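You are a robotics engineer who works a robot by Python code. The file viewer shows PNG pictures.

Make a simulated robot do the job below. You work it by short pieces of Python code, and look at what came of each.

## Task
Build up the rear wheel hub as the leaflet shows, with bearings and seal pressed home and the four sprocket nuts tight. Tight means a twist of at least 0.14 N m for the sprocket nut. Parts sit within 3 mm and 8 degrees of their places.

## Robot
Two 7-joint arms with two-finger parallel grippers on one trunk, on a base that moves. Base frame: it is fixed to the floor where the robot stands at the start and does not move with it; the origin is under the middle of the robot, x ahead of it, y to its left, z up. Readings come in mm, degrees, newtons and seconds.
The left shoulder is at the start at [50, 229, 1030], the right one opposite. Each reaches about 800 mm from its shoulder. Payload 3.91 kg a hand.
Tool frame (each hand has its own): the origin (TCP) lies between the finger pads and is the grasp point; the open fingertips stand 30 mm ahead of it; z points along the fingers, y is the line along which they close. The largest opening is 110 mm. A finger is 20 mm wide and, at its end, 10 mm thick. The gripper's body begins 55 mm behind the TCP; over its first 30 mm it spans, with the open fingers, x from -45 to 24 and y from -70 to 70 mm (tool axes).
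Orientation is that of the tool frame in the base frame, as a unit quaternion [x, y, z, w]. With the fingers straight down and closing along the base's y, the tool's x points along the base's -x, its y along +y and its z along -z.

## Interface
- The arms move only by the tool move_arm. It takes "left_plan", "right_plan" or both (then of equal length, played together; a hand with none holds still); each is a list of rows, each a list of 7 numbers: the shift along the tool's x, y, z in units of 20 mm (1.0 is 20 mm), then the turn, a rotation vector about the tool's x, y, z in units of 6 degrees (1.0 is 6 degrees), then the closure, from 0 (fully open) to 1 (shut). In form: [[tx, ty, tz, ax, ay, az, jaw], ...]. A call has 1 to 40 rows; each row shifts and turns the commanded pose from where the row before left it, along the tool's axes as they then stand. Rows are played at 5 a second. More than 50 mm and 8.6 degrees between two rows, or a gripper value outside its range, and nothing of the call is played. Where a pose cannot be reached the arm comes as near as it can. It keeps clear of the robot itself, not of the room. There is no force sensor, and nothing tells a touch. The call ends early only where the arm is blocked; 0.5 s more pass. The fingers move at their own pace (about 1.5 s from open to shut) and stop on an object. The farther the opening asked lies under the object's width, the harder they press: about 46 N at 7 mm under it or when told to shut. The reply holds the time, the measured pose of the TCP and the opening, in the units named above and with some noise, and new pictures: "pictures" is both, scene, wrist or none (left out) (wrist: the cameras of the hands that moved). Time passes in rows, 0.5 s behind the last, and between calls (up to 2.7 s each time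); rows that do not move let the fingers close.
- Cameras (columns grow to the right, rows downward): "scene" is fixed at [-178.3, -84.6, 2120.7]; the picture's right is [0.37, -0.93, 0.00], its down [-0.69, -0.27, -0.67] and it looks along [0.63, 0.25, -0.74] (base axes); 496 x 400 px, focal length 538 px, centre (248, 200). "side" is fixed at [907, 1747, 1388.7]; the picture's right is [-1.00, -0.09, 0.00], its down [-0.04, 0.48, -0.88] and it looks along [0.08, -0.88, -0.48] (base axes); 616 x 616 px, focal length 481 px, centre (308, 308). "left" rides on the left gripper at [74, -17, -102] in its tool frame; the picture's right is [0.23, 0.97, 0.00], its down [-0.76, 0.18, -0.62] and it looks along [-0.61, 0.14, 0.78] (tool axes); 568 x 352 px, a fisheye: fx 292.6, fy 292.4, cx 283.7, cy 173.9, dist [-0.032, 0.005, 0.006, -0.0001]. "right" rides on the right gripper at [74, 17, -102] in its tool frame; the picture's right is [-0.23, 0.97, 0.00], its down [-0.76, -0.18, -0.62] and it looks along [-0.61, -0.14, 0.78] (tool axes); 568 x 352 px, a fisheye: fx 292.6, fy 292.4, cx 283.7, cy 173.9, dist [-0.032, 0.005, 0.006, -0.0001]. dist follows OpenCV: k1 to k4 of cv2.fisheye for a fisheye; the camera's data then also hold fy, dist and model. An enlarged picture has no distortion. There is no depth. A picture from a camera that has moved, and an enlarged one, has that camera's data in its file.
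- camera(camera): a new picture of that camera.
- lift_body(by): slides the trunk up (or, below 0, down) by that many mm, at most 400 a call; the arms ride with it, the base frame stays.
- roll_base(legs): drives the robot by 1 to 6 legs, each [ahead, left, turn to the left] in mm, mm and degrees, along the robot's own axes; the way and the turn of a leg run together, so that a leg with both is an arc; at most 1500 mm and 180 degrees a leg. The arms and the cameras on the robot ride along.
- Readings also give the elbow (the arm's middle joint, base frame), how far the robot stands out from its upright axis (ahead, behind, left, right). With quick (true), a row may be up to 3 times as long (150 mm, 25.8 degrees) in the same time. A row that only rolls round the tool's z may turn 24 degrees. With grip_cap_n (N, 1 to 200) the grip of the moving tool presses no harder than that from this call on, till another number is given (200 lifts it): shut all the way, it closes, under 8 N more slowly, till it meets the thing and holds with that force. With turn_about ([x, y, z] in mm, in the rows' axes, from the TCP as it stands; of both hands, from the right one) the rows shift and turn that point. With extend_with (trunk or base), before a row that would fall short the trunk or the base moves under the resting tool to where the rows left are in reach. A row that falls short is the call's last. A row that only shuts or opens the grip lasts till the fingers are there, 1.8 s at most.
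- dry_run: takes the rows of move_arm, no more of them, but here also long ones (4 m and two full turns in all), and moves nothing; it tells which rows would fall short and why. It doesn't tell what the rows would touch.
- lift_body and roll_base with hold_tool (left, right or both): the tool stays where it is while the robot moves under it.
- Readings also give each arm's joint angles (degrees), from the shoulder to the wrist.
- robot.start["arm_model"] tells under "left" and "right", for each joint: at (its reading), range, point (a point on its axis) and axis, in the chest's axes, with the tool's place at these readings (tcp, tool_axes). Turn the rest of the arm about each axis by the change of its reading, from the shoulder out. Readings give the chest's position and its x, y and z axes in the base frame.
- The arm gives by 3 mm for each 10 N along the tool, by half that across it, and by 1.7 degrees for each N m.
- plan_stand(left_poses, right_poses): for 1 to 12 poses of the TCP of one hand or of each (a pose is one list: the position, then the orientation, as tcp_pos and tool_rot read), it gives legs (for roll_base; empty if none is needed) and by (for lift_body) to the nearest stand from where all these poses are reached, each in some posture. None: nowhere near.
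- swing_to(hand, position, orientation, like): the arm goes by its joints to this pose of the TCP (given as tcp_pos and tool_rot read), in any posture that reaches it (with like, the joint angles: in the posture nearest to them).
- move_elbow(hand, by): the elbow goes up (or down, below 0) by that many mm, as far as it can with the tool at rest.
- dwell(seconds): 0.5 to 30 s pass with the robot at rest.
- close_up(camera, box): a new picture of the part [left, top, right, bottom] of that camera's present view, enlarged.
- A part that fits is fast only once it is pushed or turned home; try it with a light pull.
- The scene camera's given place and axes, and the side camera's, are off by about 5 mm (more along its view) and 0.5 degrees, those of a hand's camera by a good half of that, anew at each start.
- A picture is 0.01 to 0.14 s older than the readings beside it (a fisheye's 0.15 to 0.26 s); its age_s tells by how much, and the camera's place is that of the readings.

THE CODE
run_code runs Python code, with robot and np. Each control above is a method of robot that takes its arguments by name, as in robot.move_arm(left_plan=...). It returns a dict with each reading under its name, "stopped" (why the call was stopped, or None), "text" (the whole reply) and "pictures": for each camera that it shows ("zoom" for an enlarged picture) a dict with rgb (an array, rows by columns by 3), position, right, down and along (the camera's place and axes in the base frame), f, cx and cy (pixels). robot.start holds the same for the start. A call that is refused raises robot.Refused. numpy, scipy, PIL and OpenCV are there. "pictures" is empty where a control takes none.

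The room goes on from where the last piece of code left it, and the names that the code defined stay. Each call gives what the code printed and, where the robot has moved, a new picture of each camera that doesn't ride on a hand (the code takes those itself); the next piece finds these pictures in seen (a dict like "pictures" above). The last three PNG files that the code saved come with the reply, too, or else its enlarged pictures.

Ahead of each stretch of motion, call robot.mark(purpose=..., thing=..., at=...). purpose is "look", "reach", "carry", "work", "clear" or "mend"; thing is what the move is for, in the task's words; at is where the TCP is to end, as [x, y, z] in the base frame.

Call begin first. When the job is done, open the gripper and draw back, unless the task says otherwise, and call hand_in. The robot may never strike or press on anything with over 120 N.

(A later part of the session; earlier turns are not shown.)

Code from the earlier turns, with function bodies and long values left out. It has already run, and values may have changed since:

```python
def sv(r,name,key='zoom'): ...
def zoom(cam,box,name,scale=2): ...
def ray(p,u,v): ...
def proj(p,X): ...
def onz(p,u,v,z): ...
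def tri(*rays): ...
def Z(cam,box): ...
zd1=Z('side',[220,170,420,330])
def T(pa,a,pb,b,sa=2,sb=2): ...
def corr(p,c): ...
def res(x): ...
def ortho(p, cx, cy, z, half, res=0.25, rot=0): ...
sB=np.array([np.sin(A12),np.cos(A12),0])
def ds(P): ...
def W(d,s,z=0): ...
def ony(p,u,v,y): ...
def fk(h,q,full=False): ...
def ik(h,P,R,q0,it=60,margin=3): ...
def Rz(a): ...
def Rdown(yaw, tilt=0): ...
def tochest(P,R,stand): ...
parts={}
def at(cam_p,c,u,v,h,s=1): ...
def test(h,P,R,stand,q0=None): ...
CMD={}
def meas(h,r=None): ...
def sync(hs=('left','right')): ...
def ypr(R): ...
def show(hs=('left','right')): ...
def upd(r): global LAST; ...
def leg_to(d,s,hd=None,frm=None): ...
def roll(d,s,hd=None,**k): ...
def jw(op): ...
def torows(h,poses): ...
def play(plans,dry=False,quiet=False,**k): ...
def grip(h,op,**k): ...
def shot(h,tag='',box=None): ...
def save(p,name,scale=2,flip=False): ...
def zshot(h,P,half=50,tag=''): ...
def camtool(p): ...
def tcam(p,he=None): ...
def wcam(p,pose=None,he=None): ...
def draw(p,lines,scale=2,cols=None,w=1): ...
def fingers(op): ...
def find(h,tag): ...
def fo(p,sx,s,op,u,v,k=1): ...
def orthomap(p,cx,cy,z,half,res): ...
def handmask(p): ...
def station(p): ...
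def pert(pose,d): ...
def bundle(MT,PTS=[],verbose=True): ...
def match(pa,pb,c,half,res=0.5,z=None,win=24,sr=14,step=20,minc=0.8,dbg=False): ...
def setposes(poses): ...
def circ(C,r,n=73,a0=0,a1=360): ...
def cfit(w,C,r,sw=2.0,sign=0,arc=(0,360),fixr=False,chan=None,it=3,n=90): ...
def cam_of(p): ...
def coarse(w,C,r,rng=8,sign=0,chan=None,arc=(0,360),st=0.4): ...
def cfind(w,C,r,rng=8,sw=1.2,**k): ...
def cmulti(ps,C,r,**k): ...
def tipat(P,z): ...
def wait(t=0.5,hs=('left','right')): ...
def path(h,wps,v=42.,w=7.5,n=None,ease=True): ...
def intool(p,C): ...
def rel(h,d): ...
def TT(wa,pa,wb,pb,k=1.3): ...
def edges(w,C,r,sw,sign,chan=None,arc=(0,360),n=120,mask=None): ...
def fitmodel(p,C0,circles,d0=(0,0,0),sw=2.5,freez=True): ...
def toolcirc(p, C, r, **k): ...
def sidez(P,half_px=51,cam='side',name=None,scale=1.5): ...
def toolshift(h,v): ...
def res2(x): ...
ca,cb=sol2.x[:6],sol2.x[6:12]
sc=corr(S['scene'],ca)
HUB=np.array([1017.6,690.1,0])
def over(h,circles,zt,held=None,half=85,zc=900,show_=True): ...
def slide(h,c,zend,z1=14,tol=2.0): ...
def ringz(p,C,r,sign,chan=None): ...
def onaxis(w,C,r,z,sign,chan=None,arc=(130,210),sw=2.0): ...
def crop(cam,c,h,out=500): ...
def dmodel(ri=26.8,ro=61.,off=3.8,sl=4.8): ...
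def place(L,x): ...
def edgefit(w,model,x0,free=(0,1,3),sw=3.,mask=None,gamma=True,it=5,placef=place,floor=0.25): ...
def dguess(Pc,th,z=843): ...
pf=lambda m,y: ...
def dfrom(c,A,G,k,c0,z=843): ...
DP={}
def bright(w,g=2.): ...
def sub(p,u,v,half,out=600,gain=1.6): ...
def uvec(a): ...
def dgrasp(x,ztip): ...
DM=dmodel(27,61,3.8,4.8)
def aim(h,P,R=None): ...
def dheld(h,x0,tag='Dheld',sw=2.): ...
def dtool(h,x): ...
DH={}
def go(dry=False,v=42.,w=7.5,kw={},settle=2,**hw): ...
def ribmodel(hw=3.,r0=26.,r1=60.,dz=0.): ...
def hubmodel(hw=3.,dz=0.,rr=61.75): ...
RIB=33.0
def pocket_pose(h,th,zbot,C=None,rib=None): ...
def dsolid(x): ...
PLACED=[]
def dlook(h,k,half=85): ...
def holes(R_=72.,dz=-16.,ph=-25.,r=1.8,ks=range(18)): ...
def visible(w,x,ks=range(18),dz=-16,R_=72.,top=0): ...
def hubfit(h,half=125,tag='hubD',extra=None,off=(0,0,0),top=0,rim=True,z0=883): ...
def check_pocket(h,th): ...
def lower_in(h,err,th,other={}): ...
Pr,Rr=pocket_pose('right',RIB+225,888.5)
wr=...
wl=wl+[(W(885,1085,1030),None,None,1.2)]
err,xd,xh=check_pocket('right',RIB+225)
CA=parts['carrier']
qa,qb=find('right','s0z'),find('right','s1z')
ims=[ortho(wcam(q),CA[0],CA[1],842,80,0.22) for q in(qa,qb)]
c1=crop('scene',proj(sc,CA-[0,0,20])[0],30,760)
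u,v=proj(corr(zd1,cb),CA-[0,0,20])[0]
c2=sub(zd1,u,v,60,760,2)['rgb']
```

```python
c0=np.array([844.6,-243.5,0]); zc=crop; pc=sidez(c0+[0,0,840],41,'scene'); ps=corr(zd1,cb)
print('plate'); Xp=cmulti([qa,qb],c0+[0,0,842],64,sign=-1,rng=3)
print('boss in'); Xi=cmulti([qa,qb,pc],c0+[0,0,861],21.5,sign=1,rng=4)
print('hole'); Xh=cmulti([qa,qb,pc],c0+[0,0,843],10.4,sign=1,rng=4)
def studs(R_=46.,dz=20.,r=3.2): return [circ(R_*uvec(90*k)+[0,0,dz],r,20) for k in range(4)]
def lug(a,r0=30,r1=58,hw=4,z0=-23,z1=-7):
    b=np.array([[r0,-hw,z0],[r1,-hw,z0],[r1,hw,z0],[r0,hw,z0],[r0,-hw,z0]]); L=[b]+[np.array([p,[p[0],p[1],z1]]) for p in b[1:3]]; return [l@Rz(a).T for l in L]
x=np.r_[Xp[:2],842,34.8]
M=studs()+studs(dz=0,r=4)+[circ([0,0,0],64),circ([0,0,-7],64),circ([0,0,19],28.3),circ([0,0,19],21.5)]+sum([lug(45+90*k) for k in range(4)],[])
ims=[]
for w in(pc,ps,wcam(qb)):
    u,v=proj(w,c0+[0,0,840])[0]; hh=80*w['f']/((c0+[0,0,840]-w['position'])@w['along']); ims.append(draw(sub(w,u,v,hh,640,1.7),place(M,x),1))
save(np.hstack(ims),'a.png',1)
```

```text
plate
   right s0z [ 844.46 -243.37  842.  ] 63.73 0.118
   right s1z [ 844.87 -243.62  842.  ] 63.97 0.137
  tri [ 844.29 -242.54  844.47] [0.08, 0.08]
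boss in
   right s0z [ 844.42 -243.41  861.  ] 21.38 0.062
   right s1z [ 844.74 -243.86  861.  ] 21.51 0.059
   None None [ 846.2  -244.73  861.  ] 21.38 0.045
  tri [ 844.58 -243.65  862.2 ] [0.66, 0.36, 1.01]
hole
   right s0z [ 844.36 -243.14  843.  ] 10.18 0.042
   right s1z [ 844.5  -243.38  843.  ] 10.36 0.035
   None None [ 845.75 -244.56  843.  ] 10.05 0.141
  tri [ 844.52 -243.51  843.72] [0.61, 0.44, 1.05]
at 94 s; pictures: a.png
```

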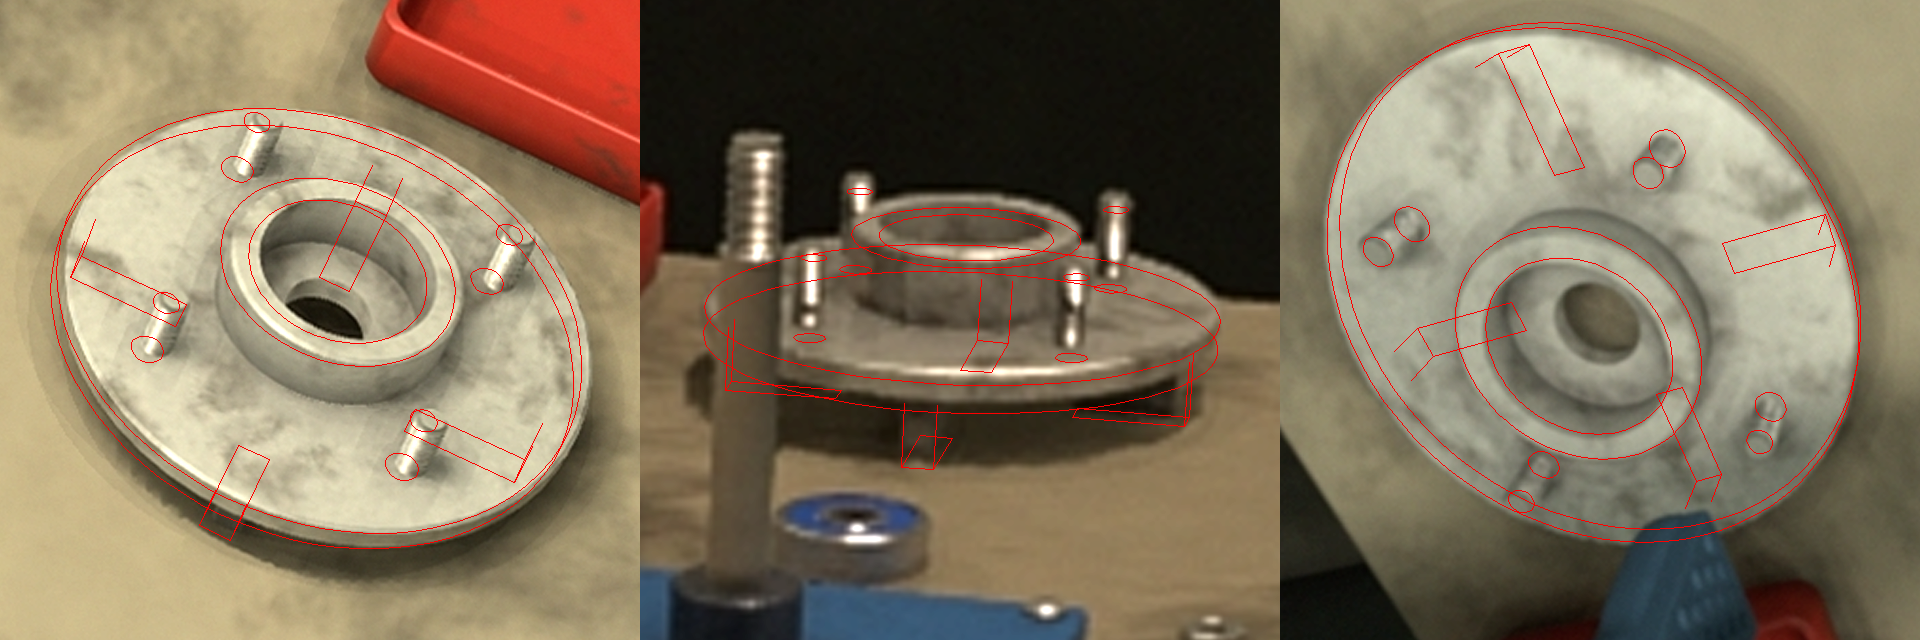

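```python
CAR=np.array([844.6,-243.5,844.0,34.8])
robot.mark(purpose='reach',thing='fourth rubber damper and sprocket carrier',at=[844.6,-243.5,880])
go(right=[(rel('right',[0,0,14]),None,None,8),(rel('right',-12*sB+[0,0,45]),None,None,20),(W(860,760,1000),None,78),(W(868,640,1025),Rdown(-190),None)],settle=0)
p=zshot('left',HUB+[0,0,885],70,'three'); 
r=roll(492,150)
save(p,'a.png',1)
```

```text
t 97.0 stopped None base [664.4, 732.5, -12.6] ds [497.14 854.89] chest [666.2, 731.8, 1136.0]
  right [ 982.7  445.4 1023.9] (169.8, array([0. , 0.5])) open 77.6 q [102.3, 56.8, -88.1, 122.0, -77.7, 96.3, 63.8] meas-cmd [ 0.37  0.37 -1.1 ]
t 103.4 stopped None base [514.0, 37.5, -11.7] ds [494.9  143.81] chest [515.4, 39.9, 1134.7]
  left [ 940.   192.1 1029.8] (-119.1, array([ 0.2, -0.1])) open 55.9 q [106.1, 58.9, -92.2, 118.9, 102.8, -96.0, -46.8] meas-cmd [0. 0. 0.]
  right [ 836.7 -241.6 1023.8] (170.5, array([0. , 0.2])) open 77.6 q [102.3, 56.7, -88.1, 122.0, -77.8, 96.4, 63.9] meas-cmd [0. 0. 0.]
at 103 s; pictures: scene, side, a.png
```

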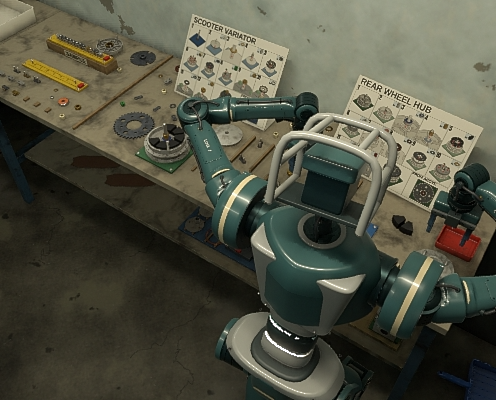

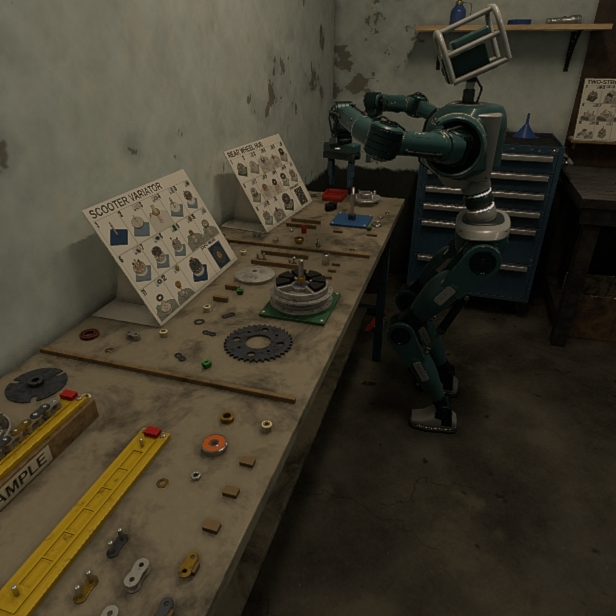

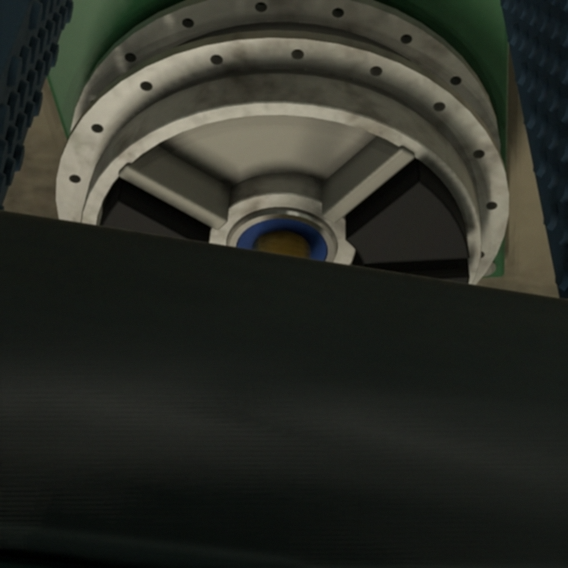

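```python
G3=dgrasp(DP['D3'],885); R3=Rdown(DP['D3'][3]+90)
wl=[(np.array([985,20,1020.]),R3,None),(G3+[0,15,45],R3,None),(G3,R3,None,25)]
wr=[(np.array([CAR[0],CAR[1],960]),Rdown(CAR[3]+135),None,25),(np.array([CAR[0],CAR[1],925]),None,None,15)]
go(dry=True,left=wl,right=wr)
go(left=wl,right=wr)
x=dlook('left','D3')
def cmodel(R_=46.,hs=20.,rs=3.2,hb=18.5,ri=21.5,rh=10.3,Rp=63.5): return studs(R_,hs,rs)+[circ([0,0,0],Rp,90),circ([0,0,hb],ri,60),circ([0,0,0],rh,40)]
pcar=zshot('right',CAR[:3]+[0,0,8],115,'car'); w=wcam(pcar); m=handmask(pcar)
x,n,e=edgefit(w,cmodel(),CAR,sw=2.5,mask=m); print(x,n,e)
save(draw(bright(w,1.4),place(cmodel(),x),2),'a.png',1)
```

```text
every row is in reach
t 106.4 stopped None base [514.1, 37.8, -11.7] ds [494.93 144.12] chest [516.0, 41.9, 1135.5]
  left [ 980.9 -137.5  913.8] (-120.2, array([-0.1,  0.2])) open 55.9 q [90.6, -4.3, -97.7, 62.9, 94.2, -83.6, -41.5] meas-cmd [-1.33  0.42 -1.2 ]
  right [ 844.  -244.   925.5] (170.0, array([0. , 0.1])) open 77.6 q [90.5, 56.7, -94.7, 122.1, -92.1, 86.1, 63.8] meas-cmd [-0.6 -0.5  0.5]
D3 [1017.93 -159.09  843.    149.99] 135 0.051
[ 844.51 -242.93  844.     34.01] 235 0.142
at 106 s; pictures: scene, side, b.png, a.png
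```

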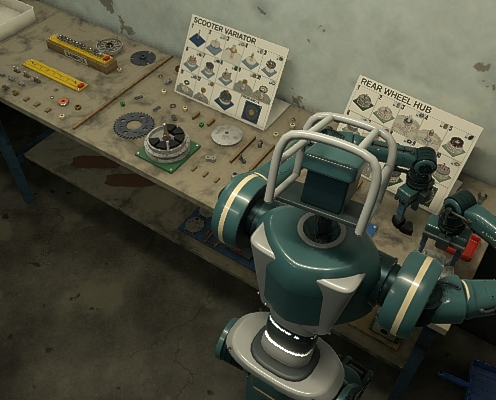

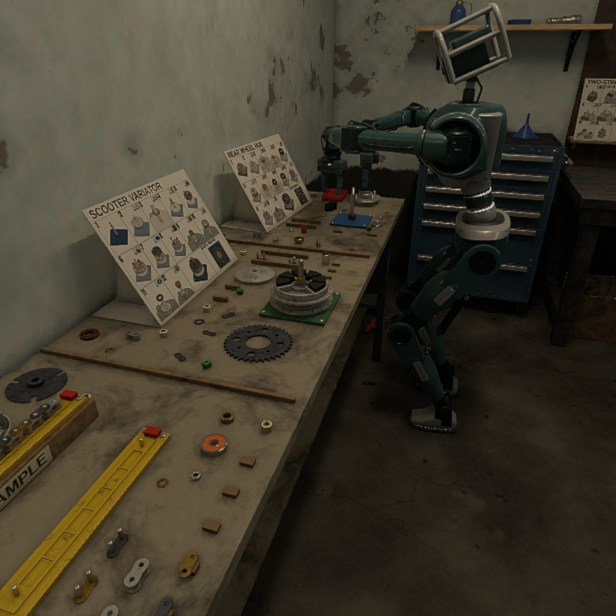

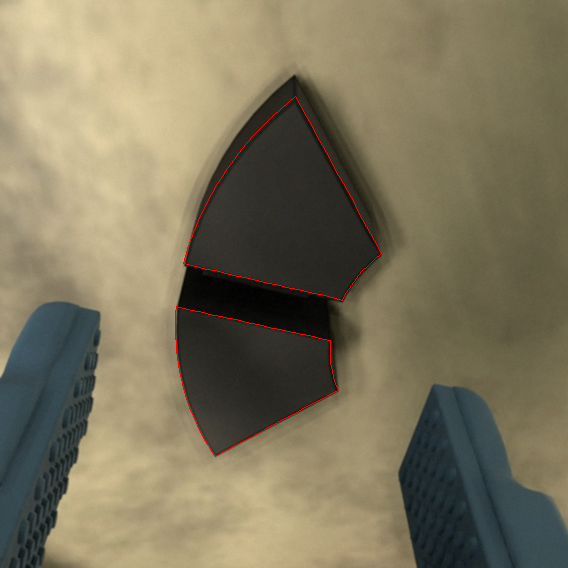

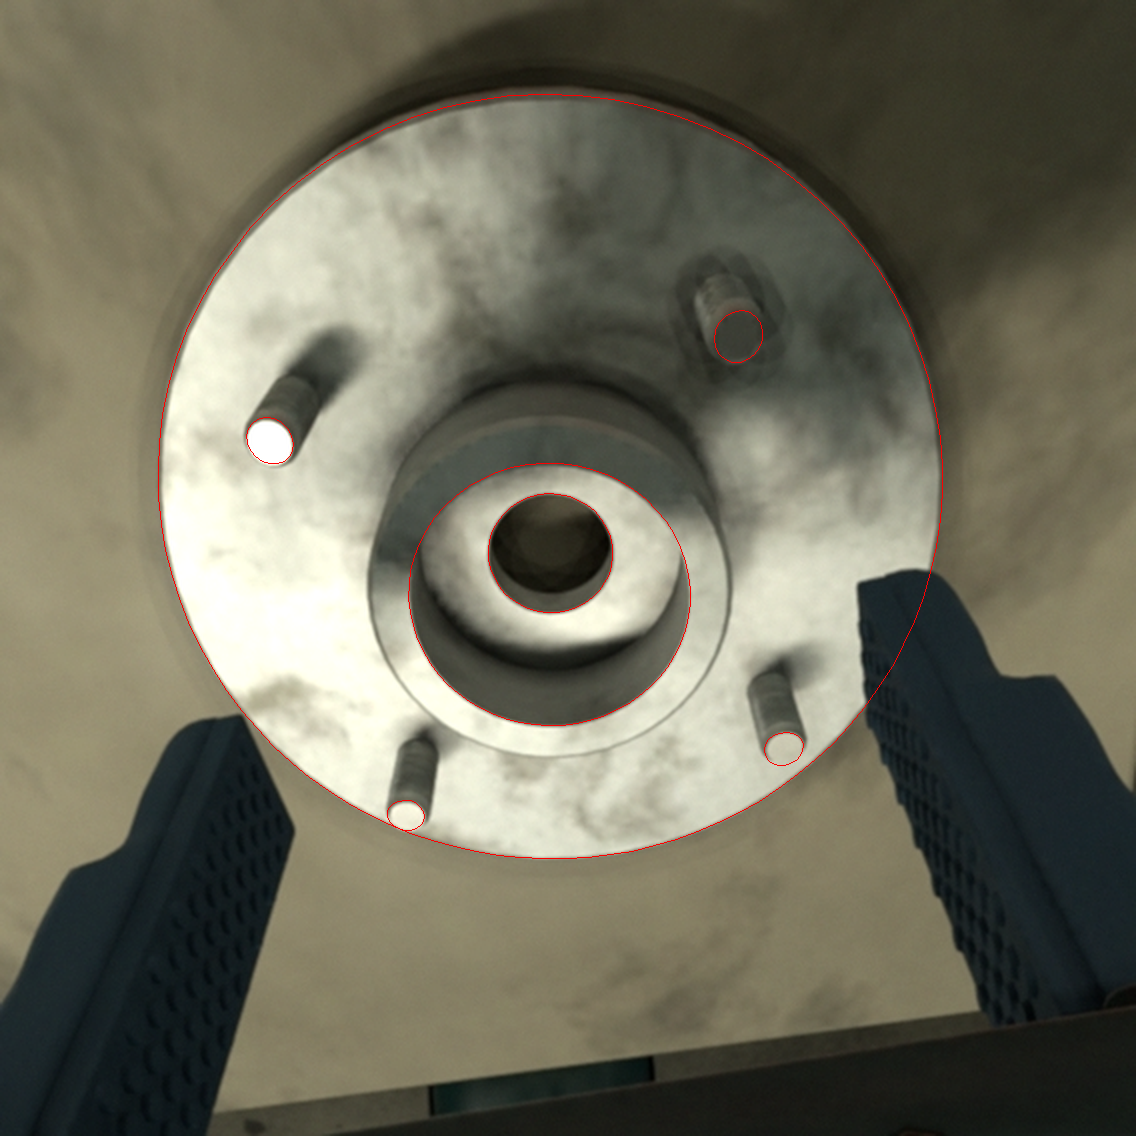

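```python
y,n,e=edgefit(w,None,np.r_[x,46,20,3.2,18.5,21.5,10.3,63.5],free=(0,1,3,4,5,6,7,8,9,10),sw=0.8,mask=m,placef=lambda m_,y:place(cmodel(*y[4:]),y)); print(y,n,e)
CAR=y[:4].copy(); CPAR=y[4:].copy(); CM=cmodel(*CPAR)
x=DP['D3']; Pl,Rl=aim('left',dgrasp(x,835.2),Rdown(x[3]+90)); Pr,Rr=aim('right',[CAR[0],CAR[1],876.8],Rdown(CAR[3]+135))
go(left=[(Pl+[0,0,25],Rl,None,15),(Pl,Rl,None,9)],right=[(Pr+[0,0,28],Rr,None,15),(Pr,Rr,None,9)],settle=0)
play({'left':[(*CMD['left'],1.0)],'right':[(*CMD['right'],1.0)]})
DH['left'],pd,xd=dheld('left',dtool('left',DP['D3']))
pcar=zshot('right',CAR[:3]+[0,0,8],135,'g_car'); w=wcam(pcar); x,n,e=edgefit(w,CM,CAR,free=(0,1,2,3),sw=2,mask=handmask(pcar)); print(x,n,e); CH=dtool('right',x); print(CH)
save(np.hstack([draw(bright(wcam(pd)),place(DM,xd),1.3),draw(bright(w,1.4),place(CM,x),1.3)]),'a.png',1)
```

```text
[ 844.43 -242.85  844.     34.16   46.03   19.88    3.06   18.5    21.34   10.22   63.03] 232 0.047
t 108.0 stopped None base [514.1, 37.8, -11.7] ds [494.93 144.12] chest [516.1, 41.9, 1135.5]
  left [ 982.1 -137.   865.2] (-120.0, array([ 0.1, -0.1])) open 55.9 q [85.5, -4.9, -99.7, 61.2, 90.5, -79.5, -42.0] meas-cmd [ 0.07  1.   -1.2 ]
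  right [ 845.2 -242.8  877.1] (169.0, array([0. , 0.1])) open 77.6 q [84.6, 55.7, -97.6, 120.5, -98.8, 81.1, 64.9] meas-cmd [ 0.17 -0.45  0.8 ]
t 109.1 stopped None base [514.1, 37.8, -11.7] ds [494.93 144.12] chest [516.1, 41.9, 1135.5]
  left [ 982.1 -137.   865.2] (-120.3, array([ 0.1, -0.2])) open 34.8 q [85.5, -4.9, -99.7, 61.2, 90.5, -79.5, -41.9] meas-cmd [ 0.07  1.   -1.2 ]
  right [ 845.1 -242.5  877.2] (169.0, array([0. , 0.1])) open 55.6 q [84.6, 55.7, -97.5, 120.6, -98.8, 81.1, 65.0] meas-cmd [ 0.07 -0.15  0.9 ]
held damper [ -1.16  42.96  22.35 -90.17] 84 0.049
[ 845.14 -242.32  844.72   34.1 ] 179 0.058
[   0.01   -0.12   32.48 -134.9 ]
at 109 s; pictures: scene, side, a.png
```

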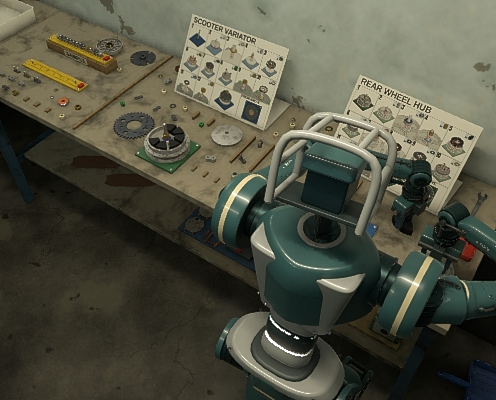

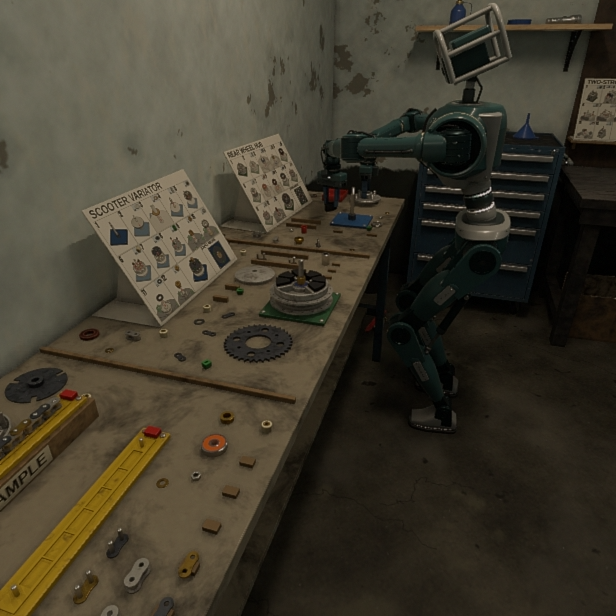

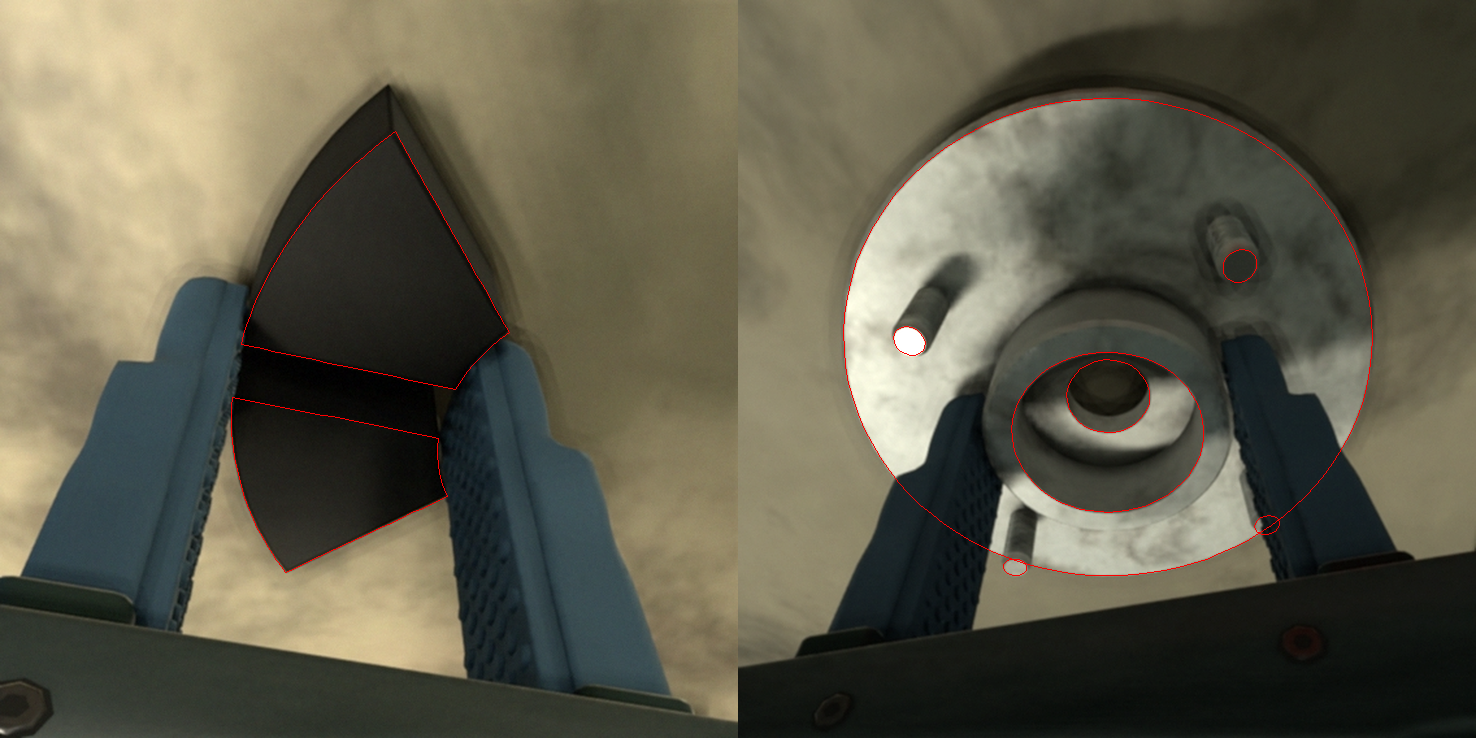

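```python
robot.mark(purpose='carry',thing='fourth rubber damper and sprocket carrier',at=[1026,732,914])
wl=[(rel('left',[0,0,45]),None,None,15),(W(970,110,1015),Rdown(-145),None),(W(865,290,1030),Rdown(-192),None)]
wr=[(rel('right',[0,0,40]),None,None,15),(W(860,-70,1040),Rdown(-191),None,25)]
go(dry=True,left=wl,right=wr); go(left=wl,right=wr,settle=0)
r=roll(497,850)
Pl,Rl=pocket_pose('left',RIB+45,888.5); print(Pl,ypr(Rl))
go(left=[(Pl+30*sB+[0,0,40],Rl,None,30),(Pl+4*sB+[0,0,10],Rl,None,15),(Pl,Rl,None,6)])
err,xd,xh=check_pocket('left',RIB+45)
```

```text
every row is in reach
t 112.6 stopped None base [514.1, 37.8, -11.7] ds [494.93 144.12] chest [515.7, 42.3, 1129.8]
  left [ 906.9  104.5 1029.3] (168.2, array([-0.2,  0. ])) open 34.7 q [99.8, 43.1, -83.2, 119.3, 103.0, -98.1, -102.6] meas-cmd [ 0.45  1.16 -0.7 ]
  right [ 827.3 -246.7 1039.9] (169.0, array([0. , 0.1])) open 55.6 q [103.2, 58.0, -84.6, 122.5, -75.0, 99.9, 65.5] meas-cmd [ 0.78  1.01 -0.1 ]
t 119.0 stopped None base [668.2, 733.0, -12.1] ds [500.75 856.17] chest [666.2, 729.5, 1129.3]
  left [1056.3  788.8 1029.5] (168.1, array([-0.1,  0. ])) open 34.7 q [99.8, 43.0, -83.3, 119.2, 103.0, -98.1, -102.5] meas-cmd [0. 0. 0.]
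  right [ 974.7  439.  1040.9] (168.7, array([0.1, 0.1])) open 55.6 q [103.2, 58.0, -84.6, 122.5, -75.0, 100.0, 65.4] meas-cmd [0. 0. 0.]
[1027.54  731.91  934.85] (168.2, array([0., 0.]))
t 121.1 stopped None base [668.1, 732.8, -12.1] ds [500.69 855.95] chest [666.0, 729.0, 1129.3]
  left [1026.6  731.6  934.1] (168.1, array([-0.1,  0. ])) open 34.7 q [89.5, 32.2, -90.6, 120.3, 89.3, -89.5, -92.0] meas-cmd [-0.94 -0.31 -0.75]
held damper [ -0.62  42.67  22.35 -90.08] 84 0.067
hub [1017.81  689.67  883.39   33.13] 88 0.07
to move [ 0.68 -0.32] gap 3.37 to turn 0.11 at the grip [ 0.6 -0.3]
at 121 s; pictures: scene, side, a.png
```

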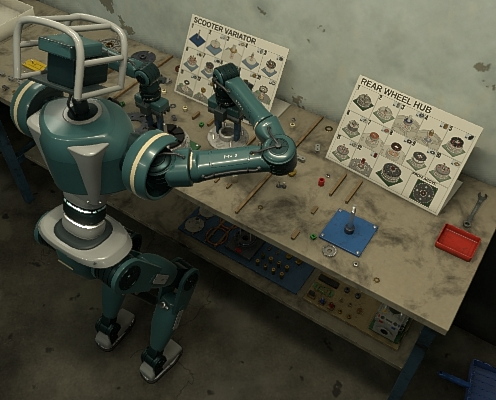

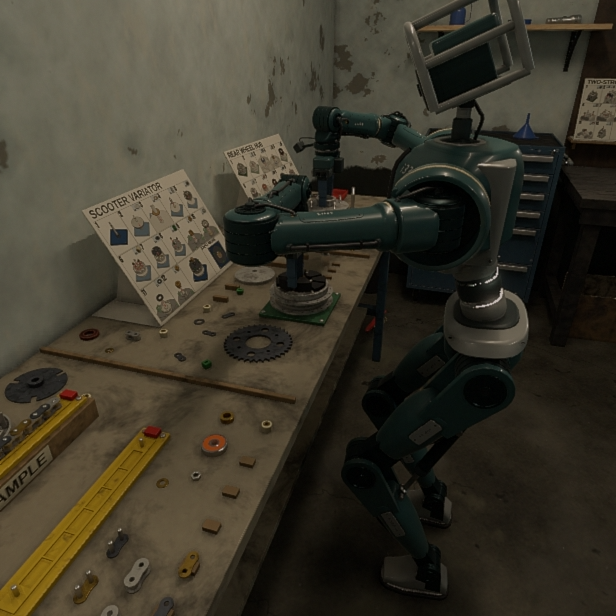

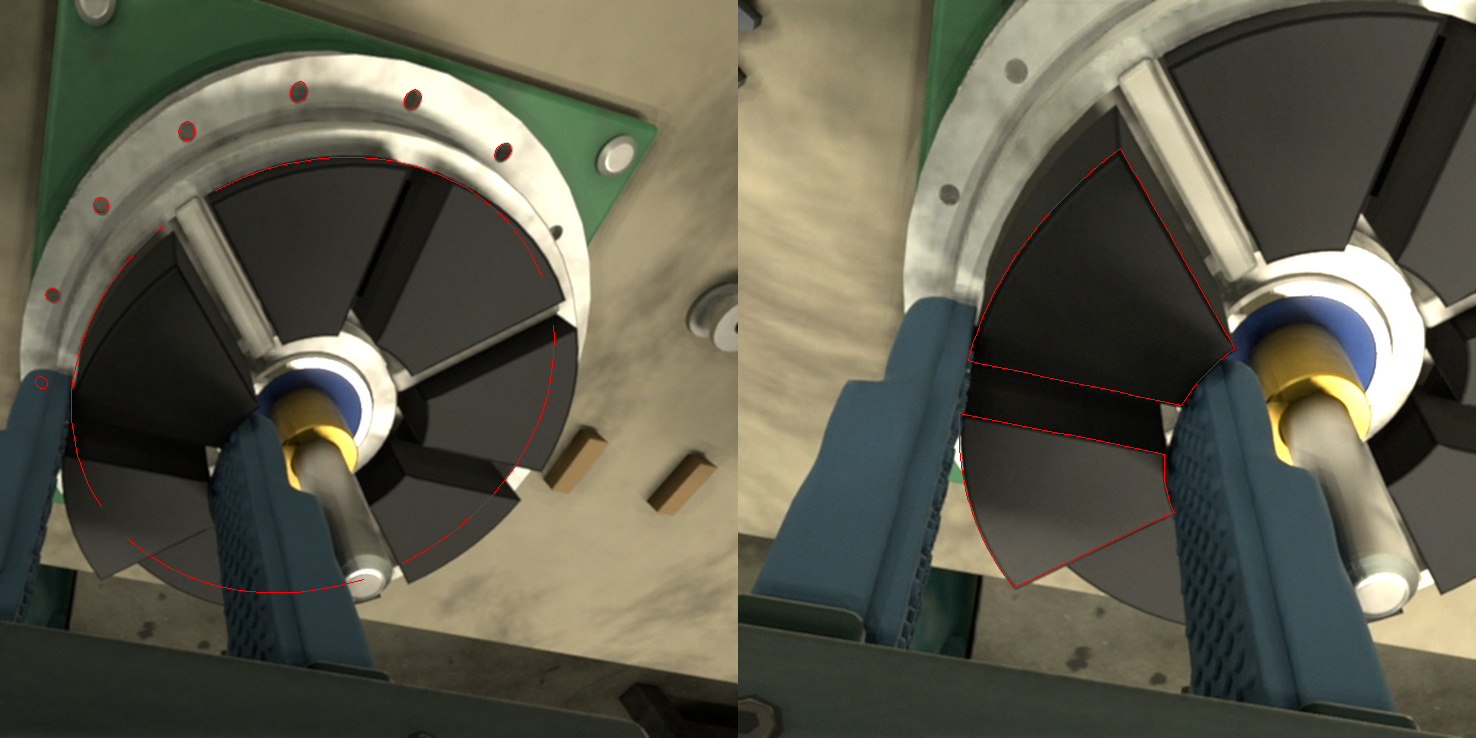

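```python
err[:2]+=[0.2,0.1]
robot.mark(purpose='carry',thing='fourth rubber damper',at=list(map(float,meas('left')[0]-[0,0,20])))
ok=lower_in('left',err,RIB+45)
err2,xd,xh=check_pocket('left',RIB+45)
```

```text
t 122.3 stopped None base [668.1, 732.8, -12.1] ds [500.69 855.95] chest [666.0, 728.0, 1131.8]
  left [1028.6  731.7  927.4] (168.1, array([-0.1,  0.1])) open 34.7 q [89.3, 32.3, -92.1, 119.9, 88.3, -88.2, -92.3] meas-cmd [ 0.26 -0.    0.42]
t 123.6 stopped None base [668.1, 732.9, -12.1] ds [500.67 856.05] chest [665.8, 728.1, 1131.8]
  left [1028.9  732.1  915.8] (168.1, array([-0.1, -0.1])) open 34.7 q [87.9, 32.3, -93.0, 119.8, 86.5, -87.2, -92.4] meas-cmd [0.56 0.4  1.12]
held damper [ -0.61  42.63  22.35 -89.44] 82 0.046
hub [1018.09  689.78  883.87   33.2 ] 73 0.047
to move [-1.35 -0.7 ] gap -15.32 to turn -0.46 at the grip [-1.01 -0.77]
at 124 s; pictures: scene, side, a.png
```

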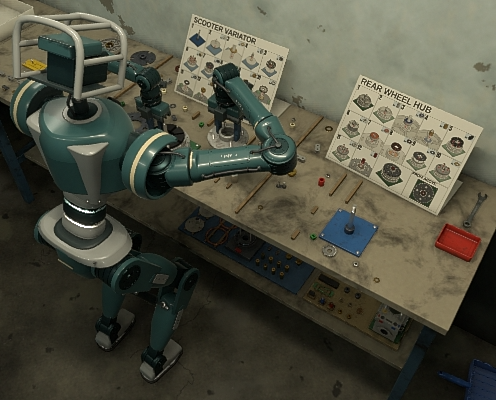

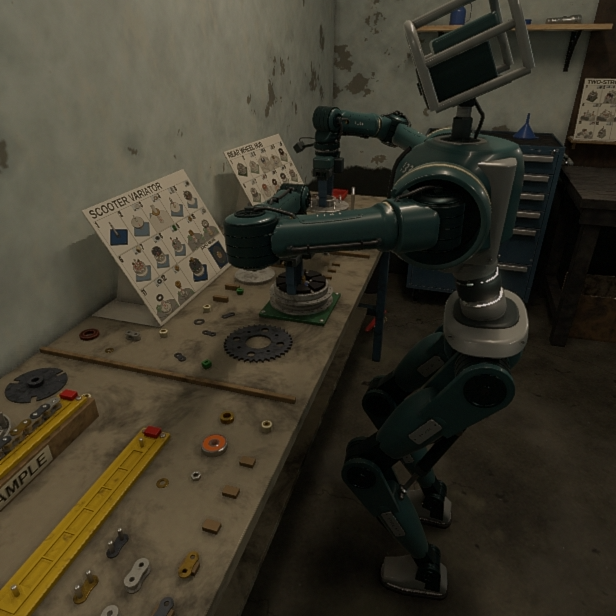

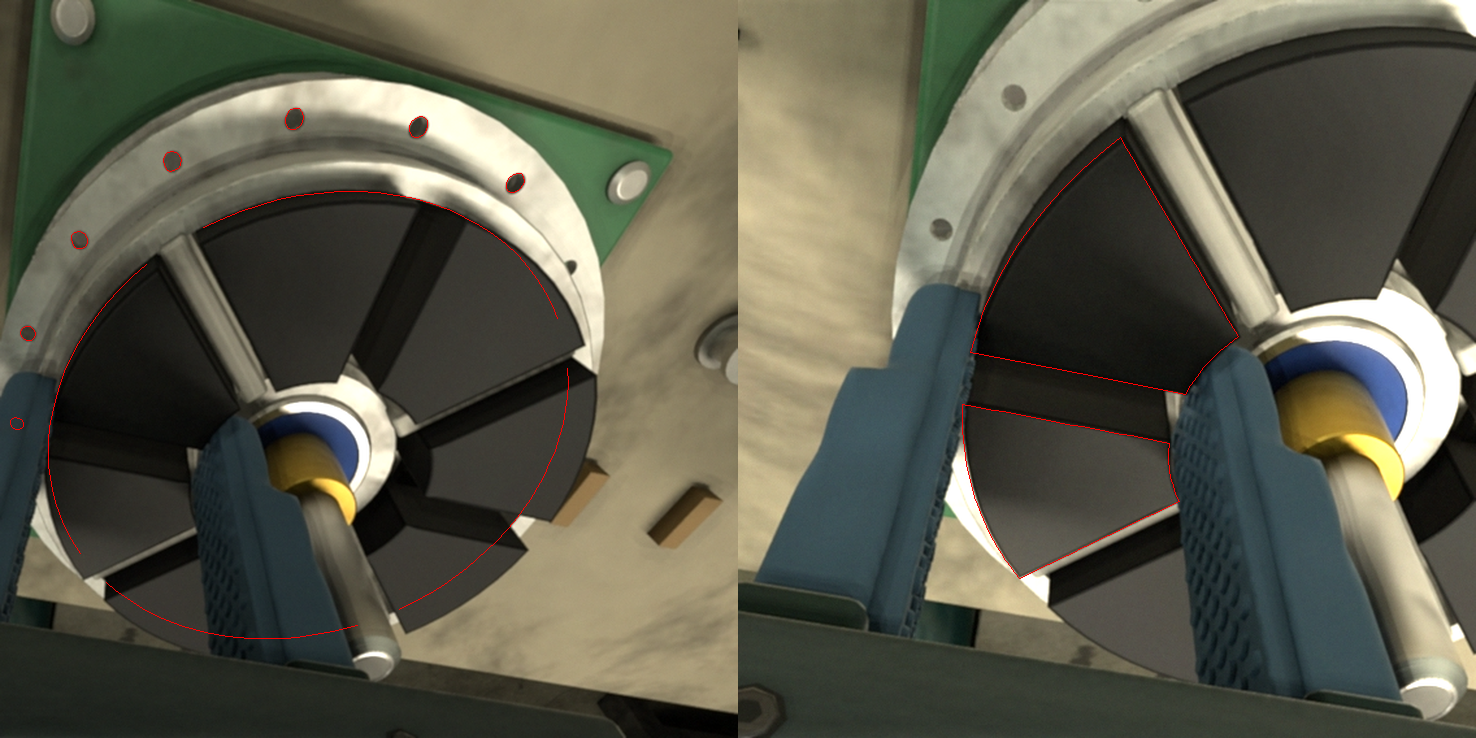

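```python
go(left=[(rel('left',[-1.1,-0.5,-1.3]),None,None,1.5)])
err2,xd,xh=check_pocket('left',RIB+45)
```

```text
t 124.5 stopped None base [668.2, 732.9, -12.1] ds [500.77 856.07] chest [665.8, 728.2, 1131.8]
  left [1028.7  732.1  915.8] (168.2, array([ 0., -0.])) open 34.7 q [87.9, 32.3, -93.0, 119.8, 86.4, -87.3, -92.3] meas-cmd [1.46 0.9  2.42]
held damper [ -0.61  42.63  22.35 -89.39] 83 0.05
hub [1018.06  689.85  883.71   33.26] 74 0.045
to move [-1.31 -0.65] gap -15.26 to turn -0.55 at the grip [-0.91 -0.73]
at 125 s; pictures: scene, side, a.png
```

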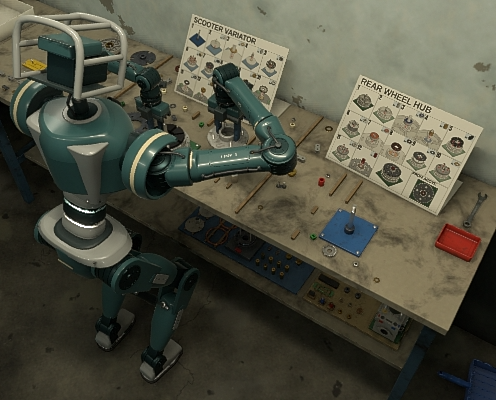

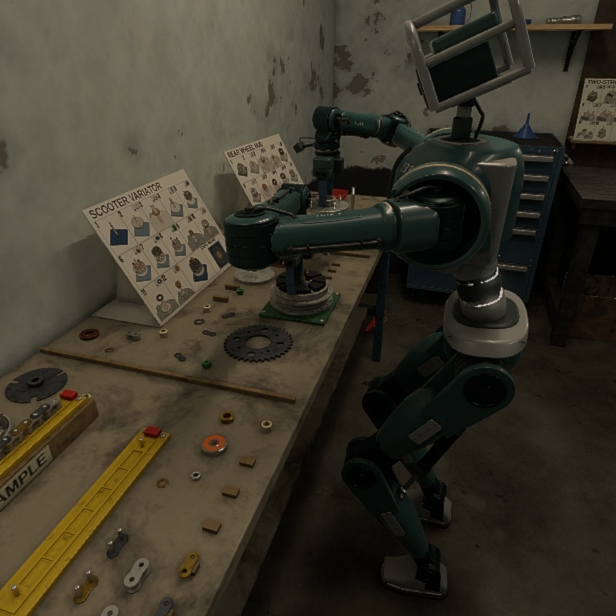

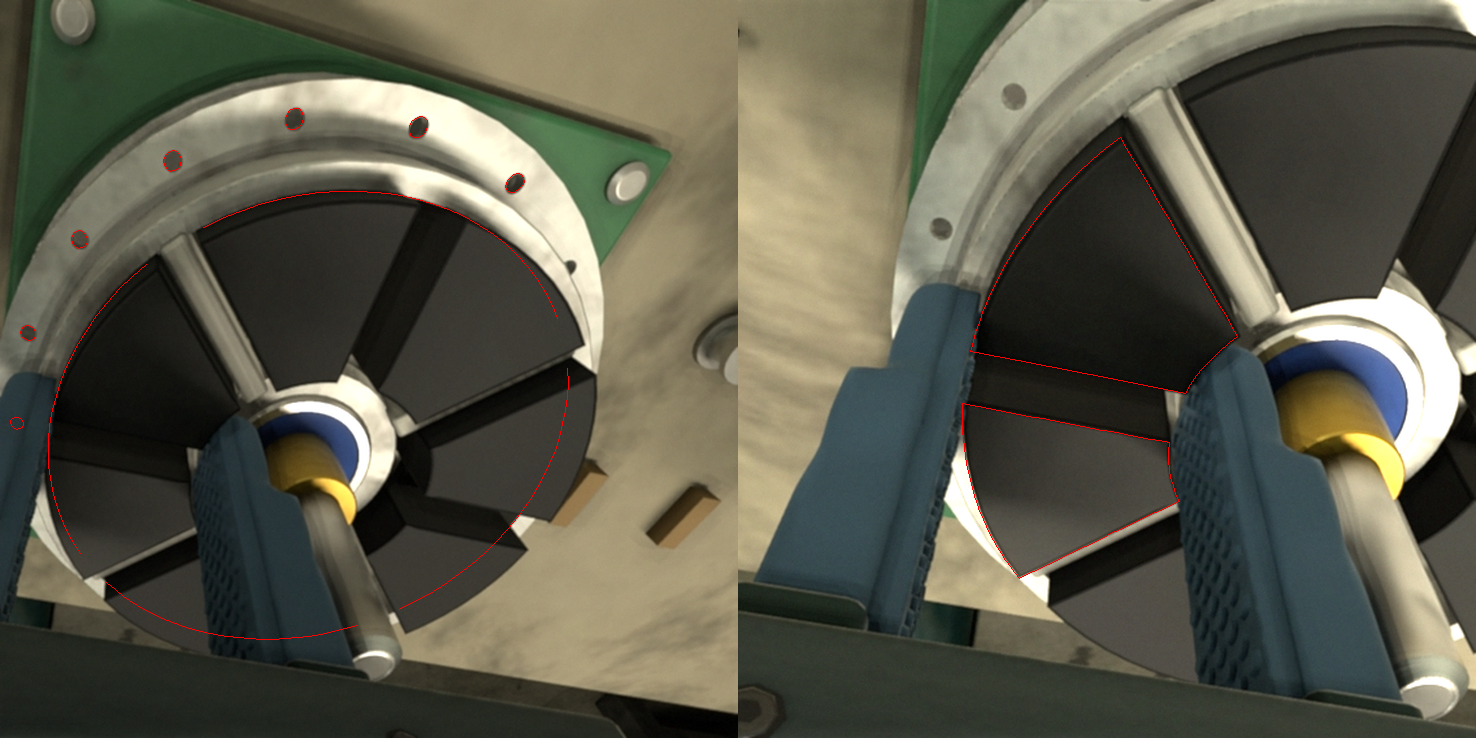

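```python
robot.mark(purpose='clear',thing='fourth rubber damper',at=list(map(float,meas('left')[0]+[0,0,70])))
grip('left',41)
PLACED.append(np.array([HUB[0],HUB[1],891.2,RIB+45]))
def four(h,half=125):
    xh,p=hubfit(h,half,extra=[dsolid(q) for q in PLACED],rim=False); w=wcam(p); m=handmask(p); L=[]
    for th in(RIB-45,RIB+45,RIB+135,RIB+225):
        x,n,e=edgefit(w,DM,[xh[0],xh[1],xh[2]+9,th],free=(0,1,3),sw=1.3,mask=m); d=x[:2]-xh[:2]; da=x[3]-(th+xh[3]-RIB)
        print(th,'radial',round(d@uvec(th)[:2],2),'slot offset at r=30,58',[round(d@uvec(th+90)[:2]+np.radians(da)*r,2) for r in(30,58)],n,e); L+=place(DM,x)
    save(draw(bright(w,1.8),L,2),'a.png',1)
four('left')
```

```text
t 125.2 stopped None base [668.2, 732.9, -12.1] ds [500.77 856.07] chest [665.9, 728.1, 1131.8]
  left [1029.3  733.5  913.9] (168.1, array([0.2, 0.1])) open 41.0 q [87.8, 32.1, -93.2, 119.9, 86.2, -87.3, -92.0] meas-cmd [2.06 2.3  0.52]
hub [1019.41  691.43  883.39   33.06] 67 0.038
-12.0 radial 0.56 slot offset at r=30,58 [np.float64(-0.51), np.float64(-0.44)] 126 0.076
78.0 radial 0.48 slot offset at r=30,58 [np.float64(-0.37), np.float64(-0.42)] 101 0.07
168.0 radial 35652.88 slot offset at r=30,58 [np.float64(-35497.74), np.float64(-35544.03)] 0 nan
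258.0 radial 1.4 slot offset at r=30,58 [np.float64(0.85), np.float64(0.64)] 110 0.04
at 125 s; pictures: scene, side, a.png
```

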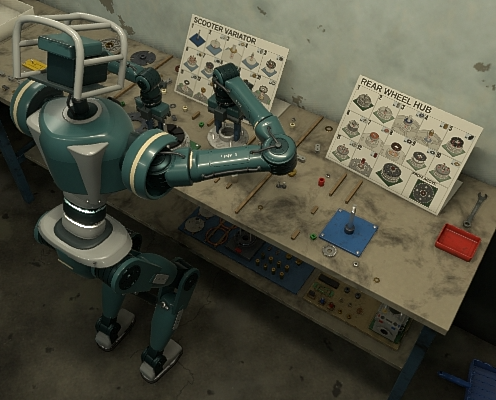

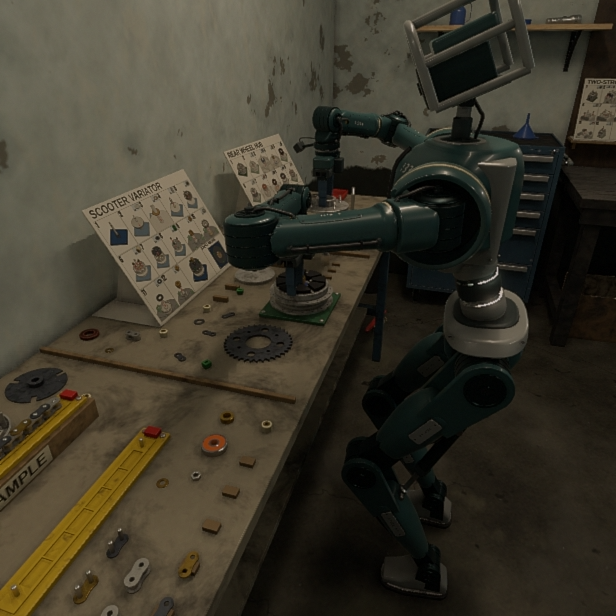

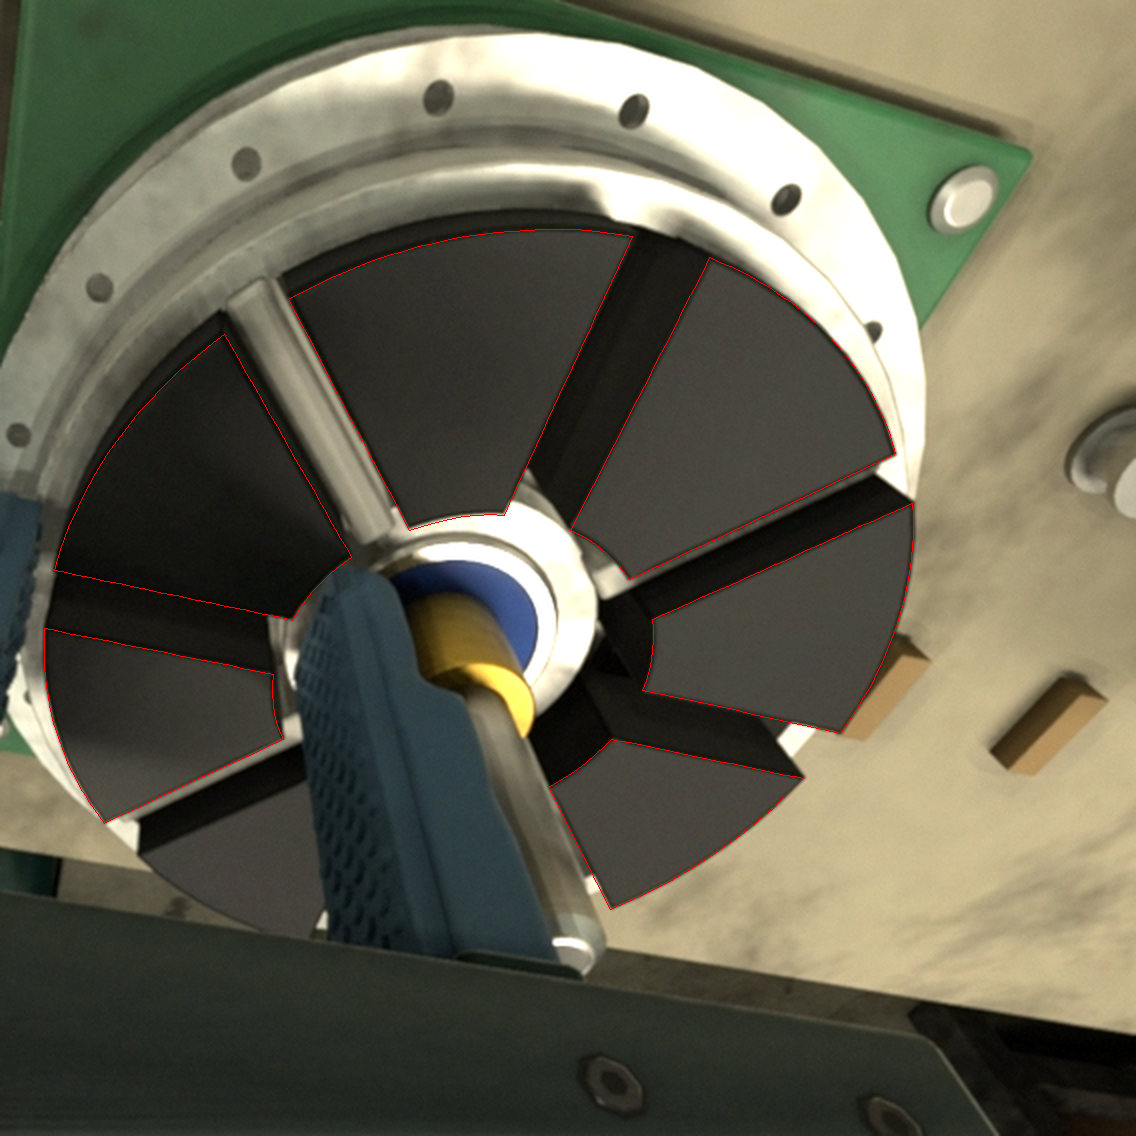

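```python
def car_pose(ztop):
    R=Rdown(RIB-CH[3]); return np.array([HUB[0],HUB[1],ztop])-R@CH[:3],R
Pr,Rr=car_pose(921); print(Pr,ypr(Rr))
OR=parts['orange']
wl=[(rel('left',[0,0,14]),None,None,8),(rel('left',12*sB+[0,0,45]),None,None,20),(W(850,1010,1000),Rdown(-175),64),(OR*[1,1,0]+[-10,-60,975],Rdown(-110),None),(tipat(OR,875),Rdown(-102),None,25)]
wr=[(rel('right',[0,3,0]),None,None,0.6),(Pr+[-8,-40,80],Rr,None),(Pr+[0,0,62],Rr,None,15)]
go(dry=True,left=wl,right=wr)
robot.mark(purpose='carry',thing='sprocket carrier (left hand goes to the orange bearing)',at=list(map(float,Pr-[0,0,20])))
go(left=wl,right=wr)
def csolid(x): return np.vstack([circ([x[0],x[1],x[2]+dz],65) for dz in(2,-9)])
def check_car():
    global CH
    P,R=meas('right'); pc_=zshot('right',P-[0,0,25],135,'c_car'); w=wcam(pc_); x0=np.r_[P+R@CH[:3],ypr(R)[0]+CH[3]]
    x,n,e=edgefit(w,CM,x0,free=(0,1,2,3),sw=1.2,mask=handmask(pc_)); CH=dtool('right',x); CH[3]=(CH[3]+180)%360-180; print('held',CH,n,e)
    xh,p=hubfit('right',95,extra=[csolid(x)]+[dsolid(q) for q in PLACED],off=-45*uvec(ypr(R)[0]),rim=False)
    err=np.r_[xh[:2]-x[:2],x[2]-xh[2],(xh[3]-x[3]+45)%90-45]; print('to move',err[:2],'plate over rim',round(err[2],2),'to turn',round(err[3],2))
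    save(np.hstack([draw(bright(wcam(p),1.3),place(p['M'],xh),1.3),draw(bright(w,1.3),place(CM,x),1.3)]),'a.png',1); return err,x,xh
err,x,xh=check_car()
```

```text
[1017.56  689.98  953.48] (167.9, array([0., 0.]))
every row is in reach
t 129.9 stopped None base [668.1, 732.8, -12.1] ds [500.69 855.95] chest [665.0, 728.9, 1127.9]
  left [1107.3 1187.6  904.4] (-102.3, array([0.3, 0.1])) open 63.7 q [84.8, 96.0, -91.2, 99.5, 89.4, -83.5, -86.6] meas-cmd [-0.13  0.07 -0.6 ]
  right [1018.1  690.8 1014.8] (167.6, array([-0.1,  0. ])) open 55.6 q [102.0, 10.2, -87.7, 103.4, -77.4, 91.5, 93.8] meas-cmd [ 0.54  0.82 -0.68]
held [   0.05   -0.13   32.39 -134.78] 175 0.066
hub [1018.43  690.44  884.41   33.03] 48 0.053
to move [ 0.31 -0.48] plate over rim 97.99 to turn 0.22
at 130 s; pictures: scene, side, a.png
```

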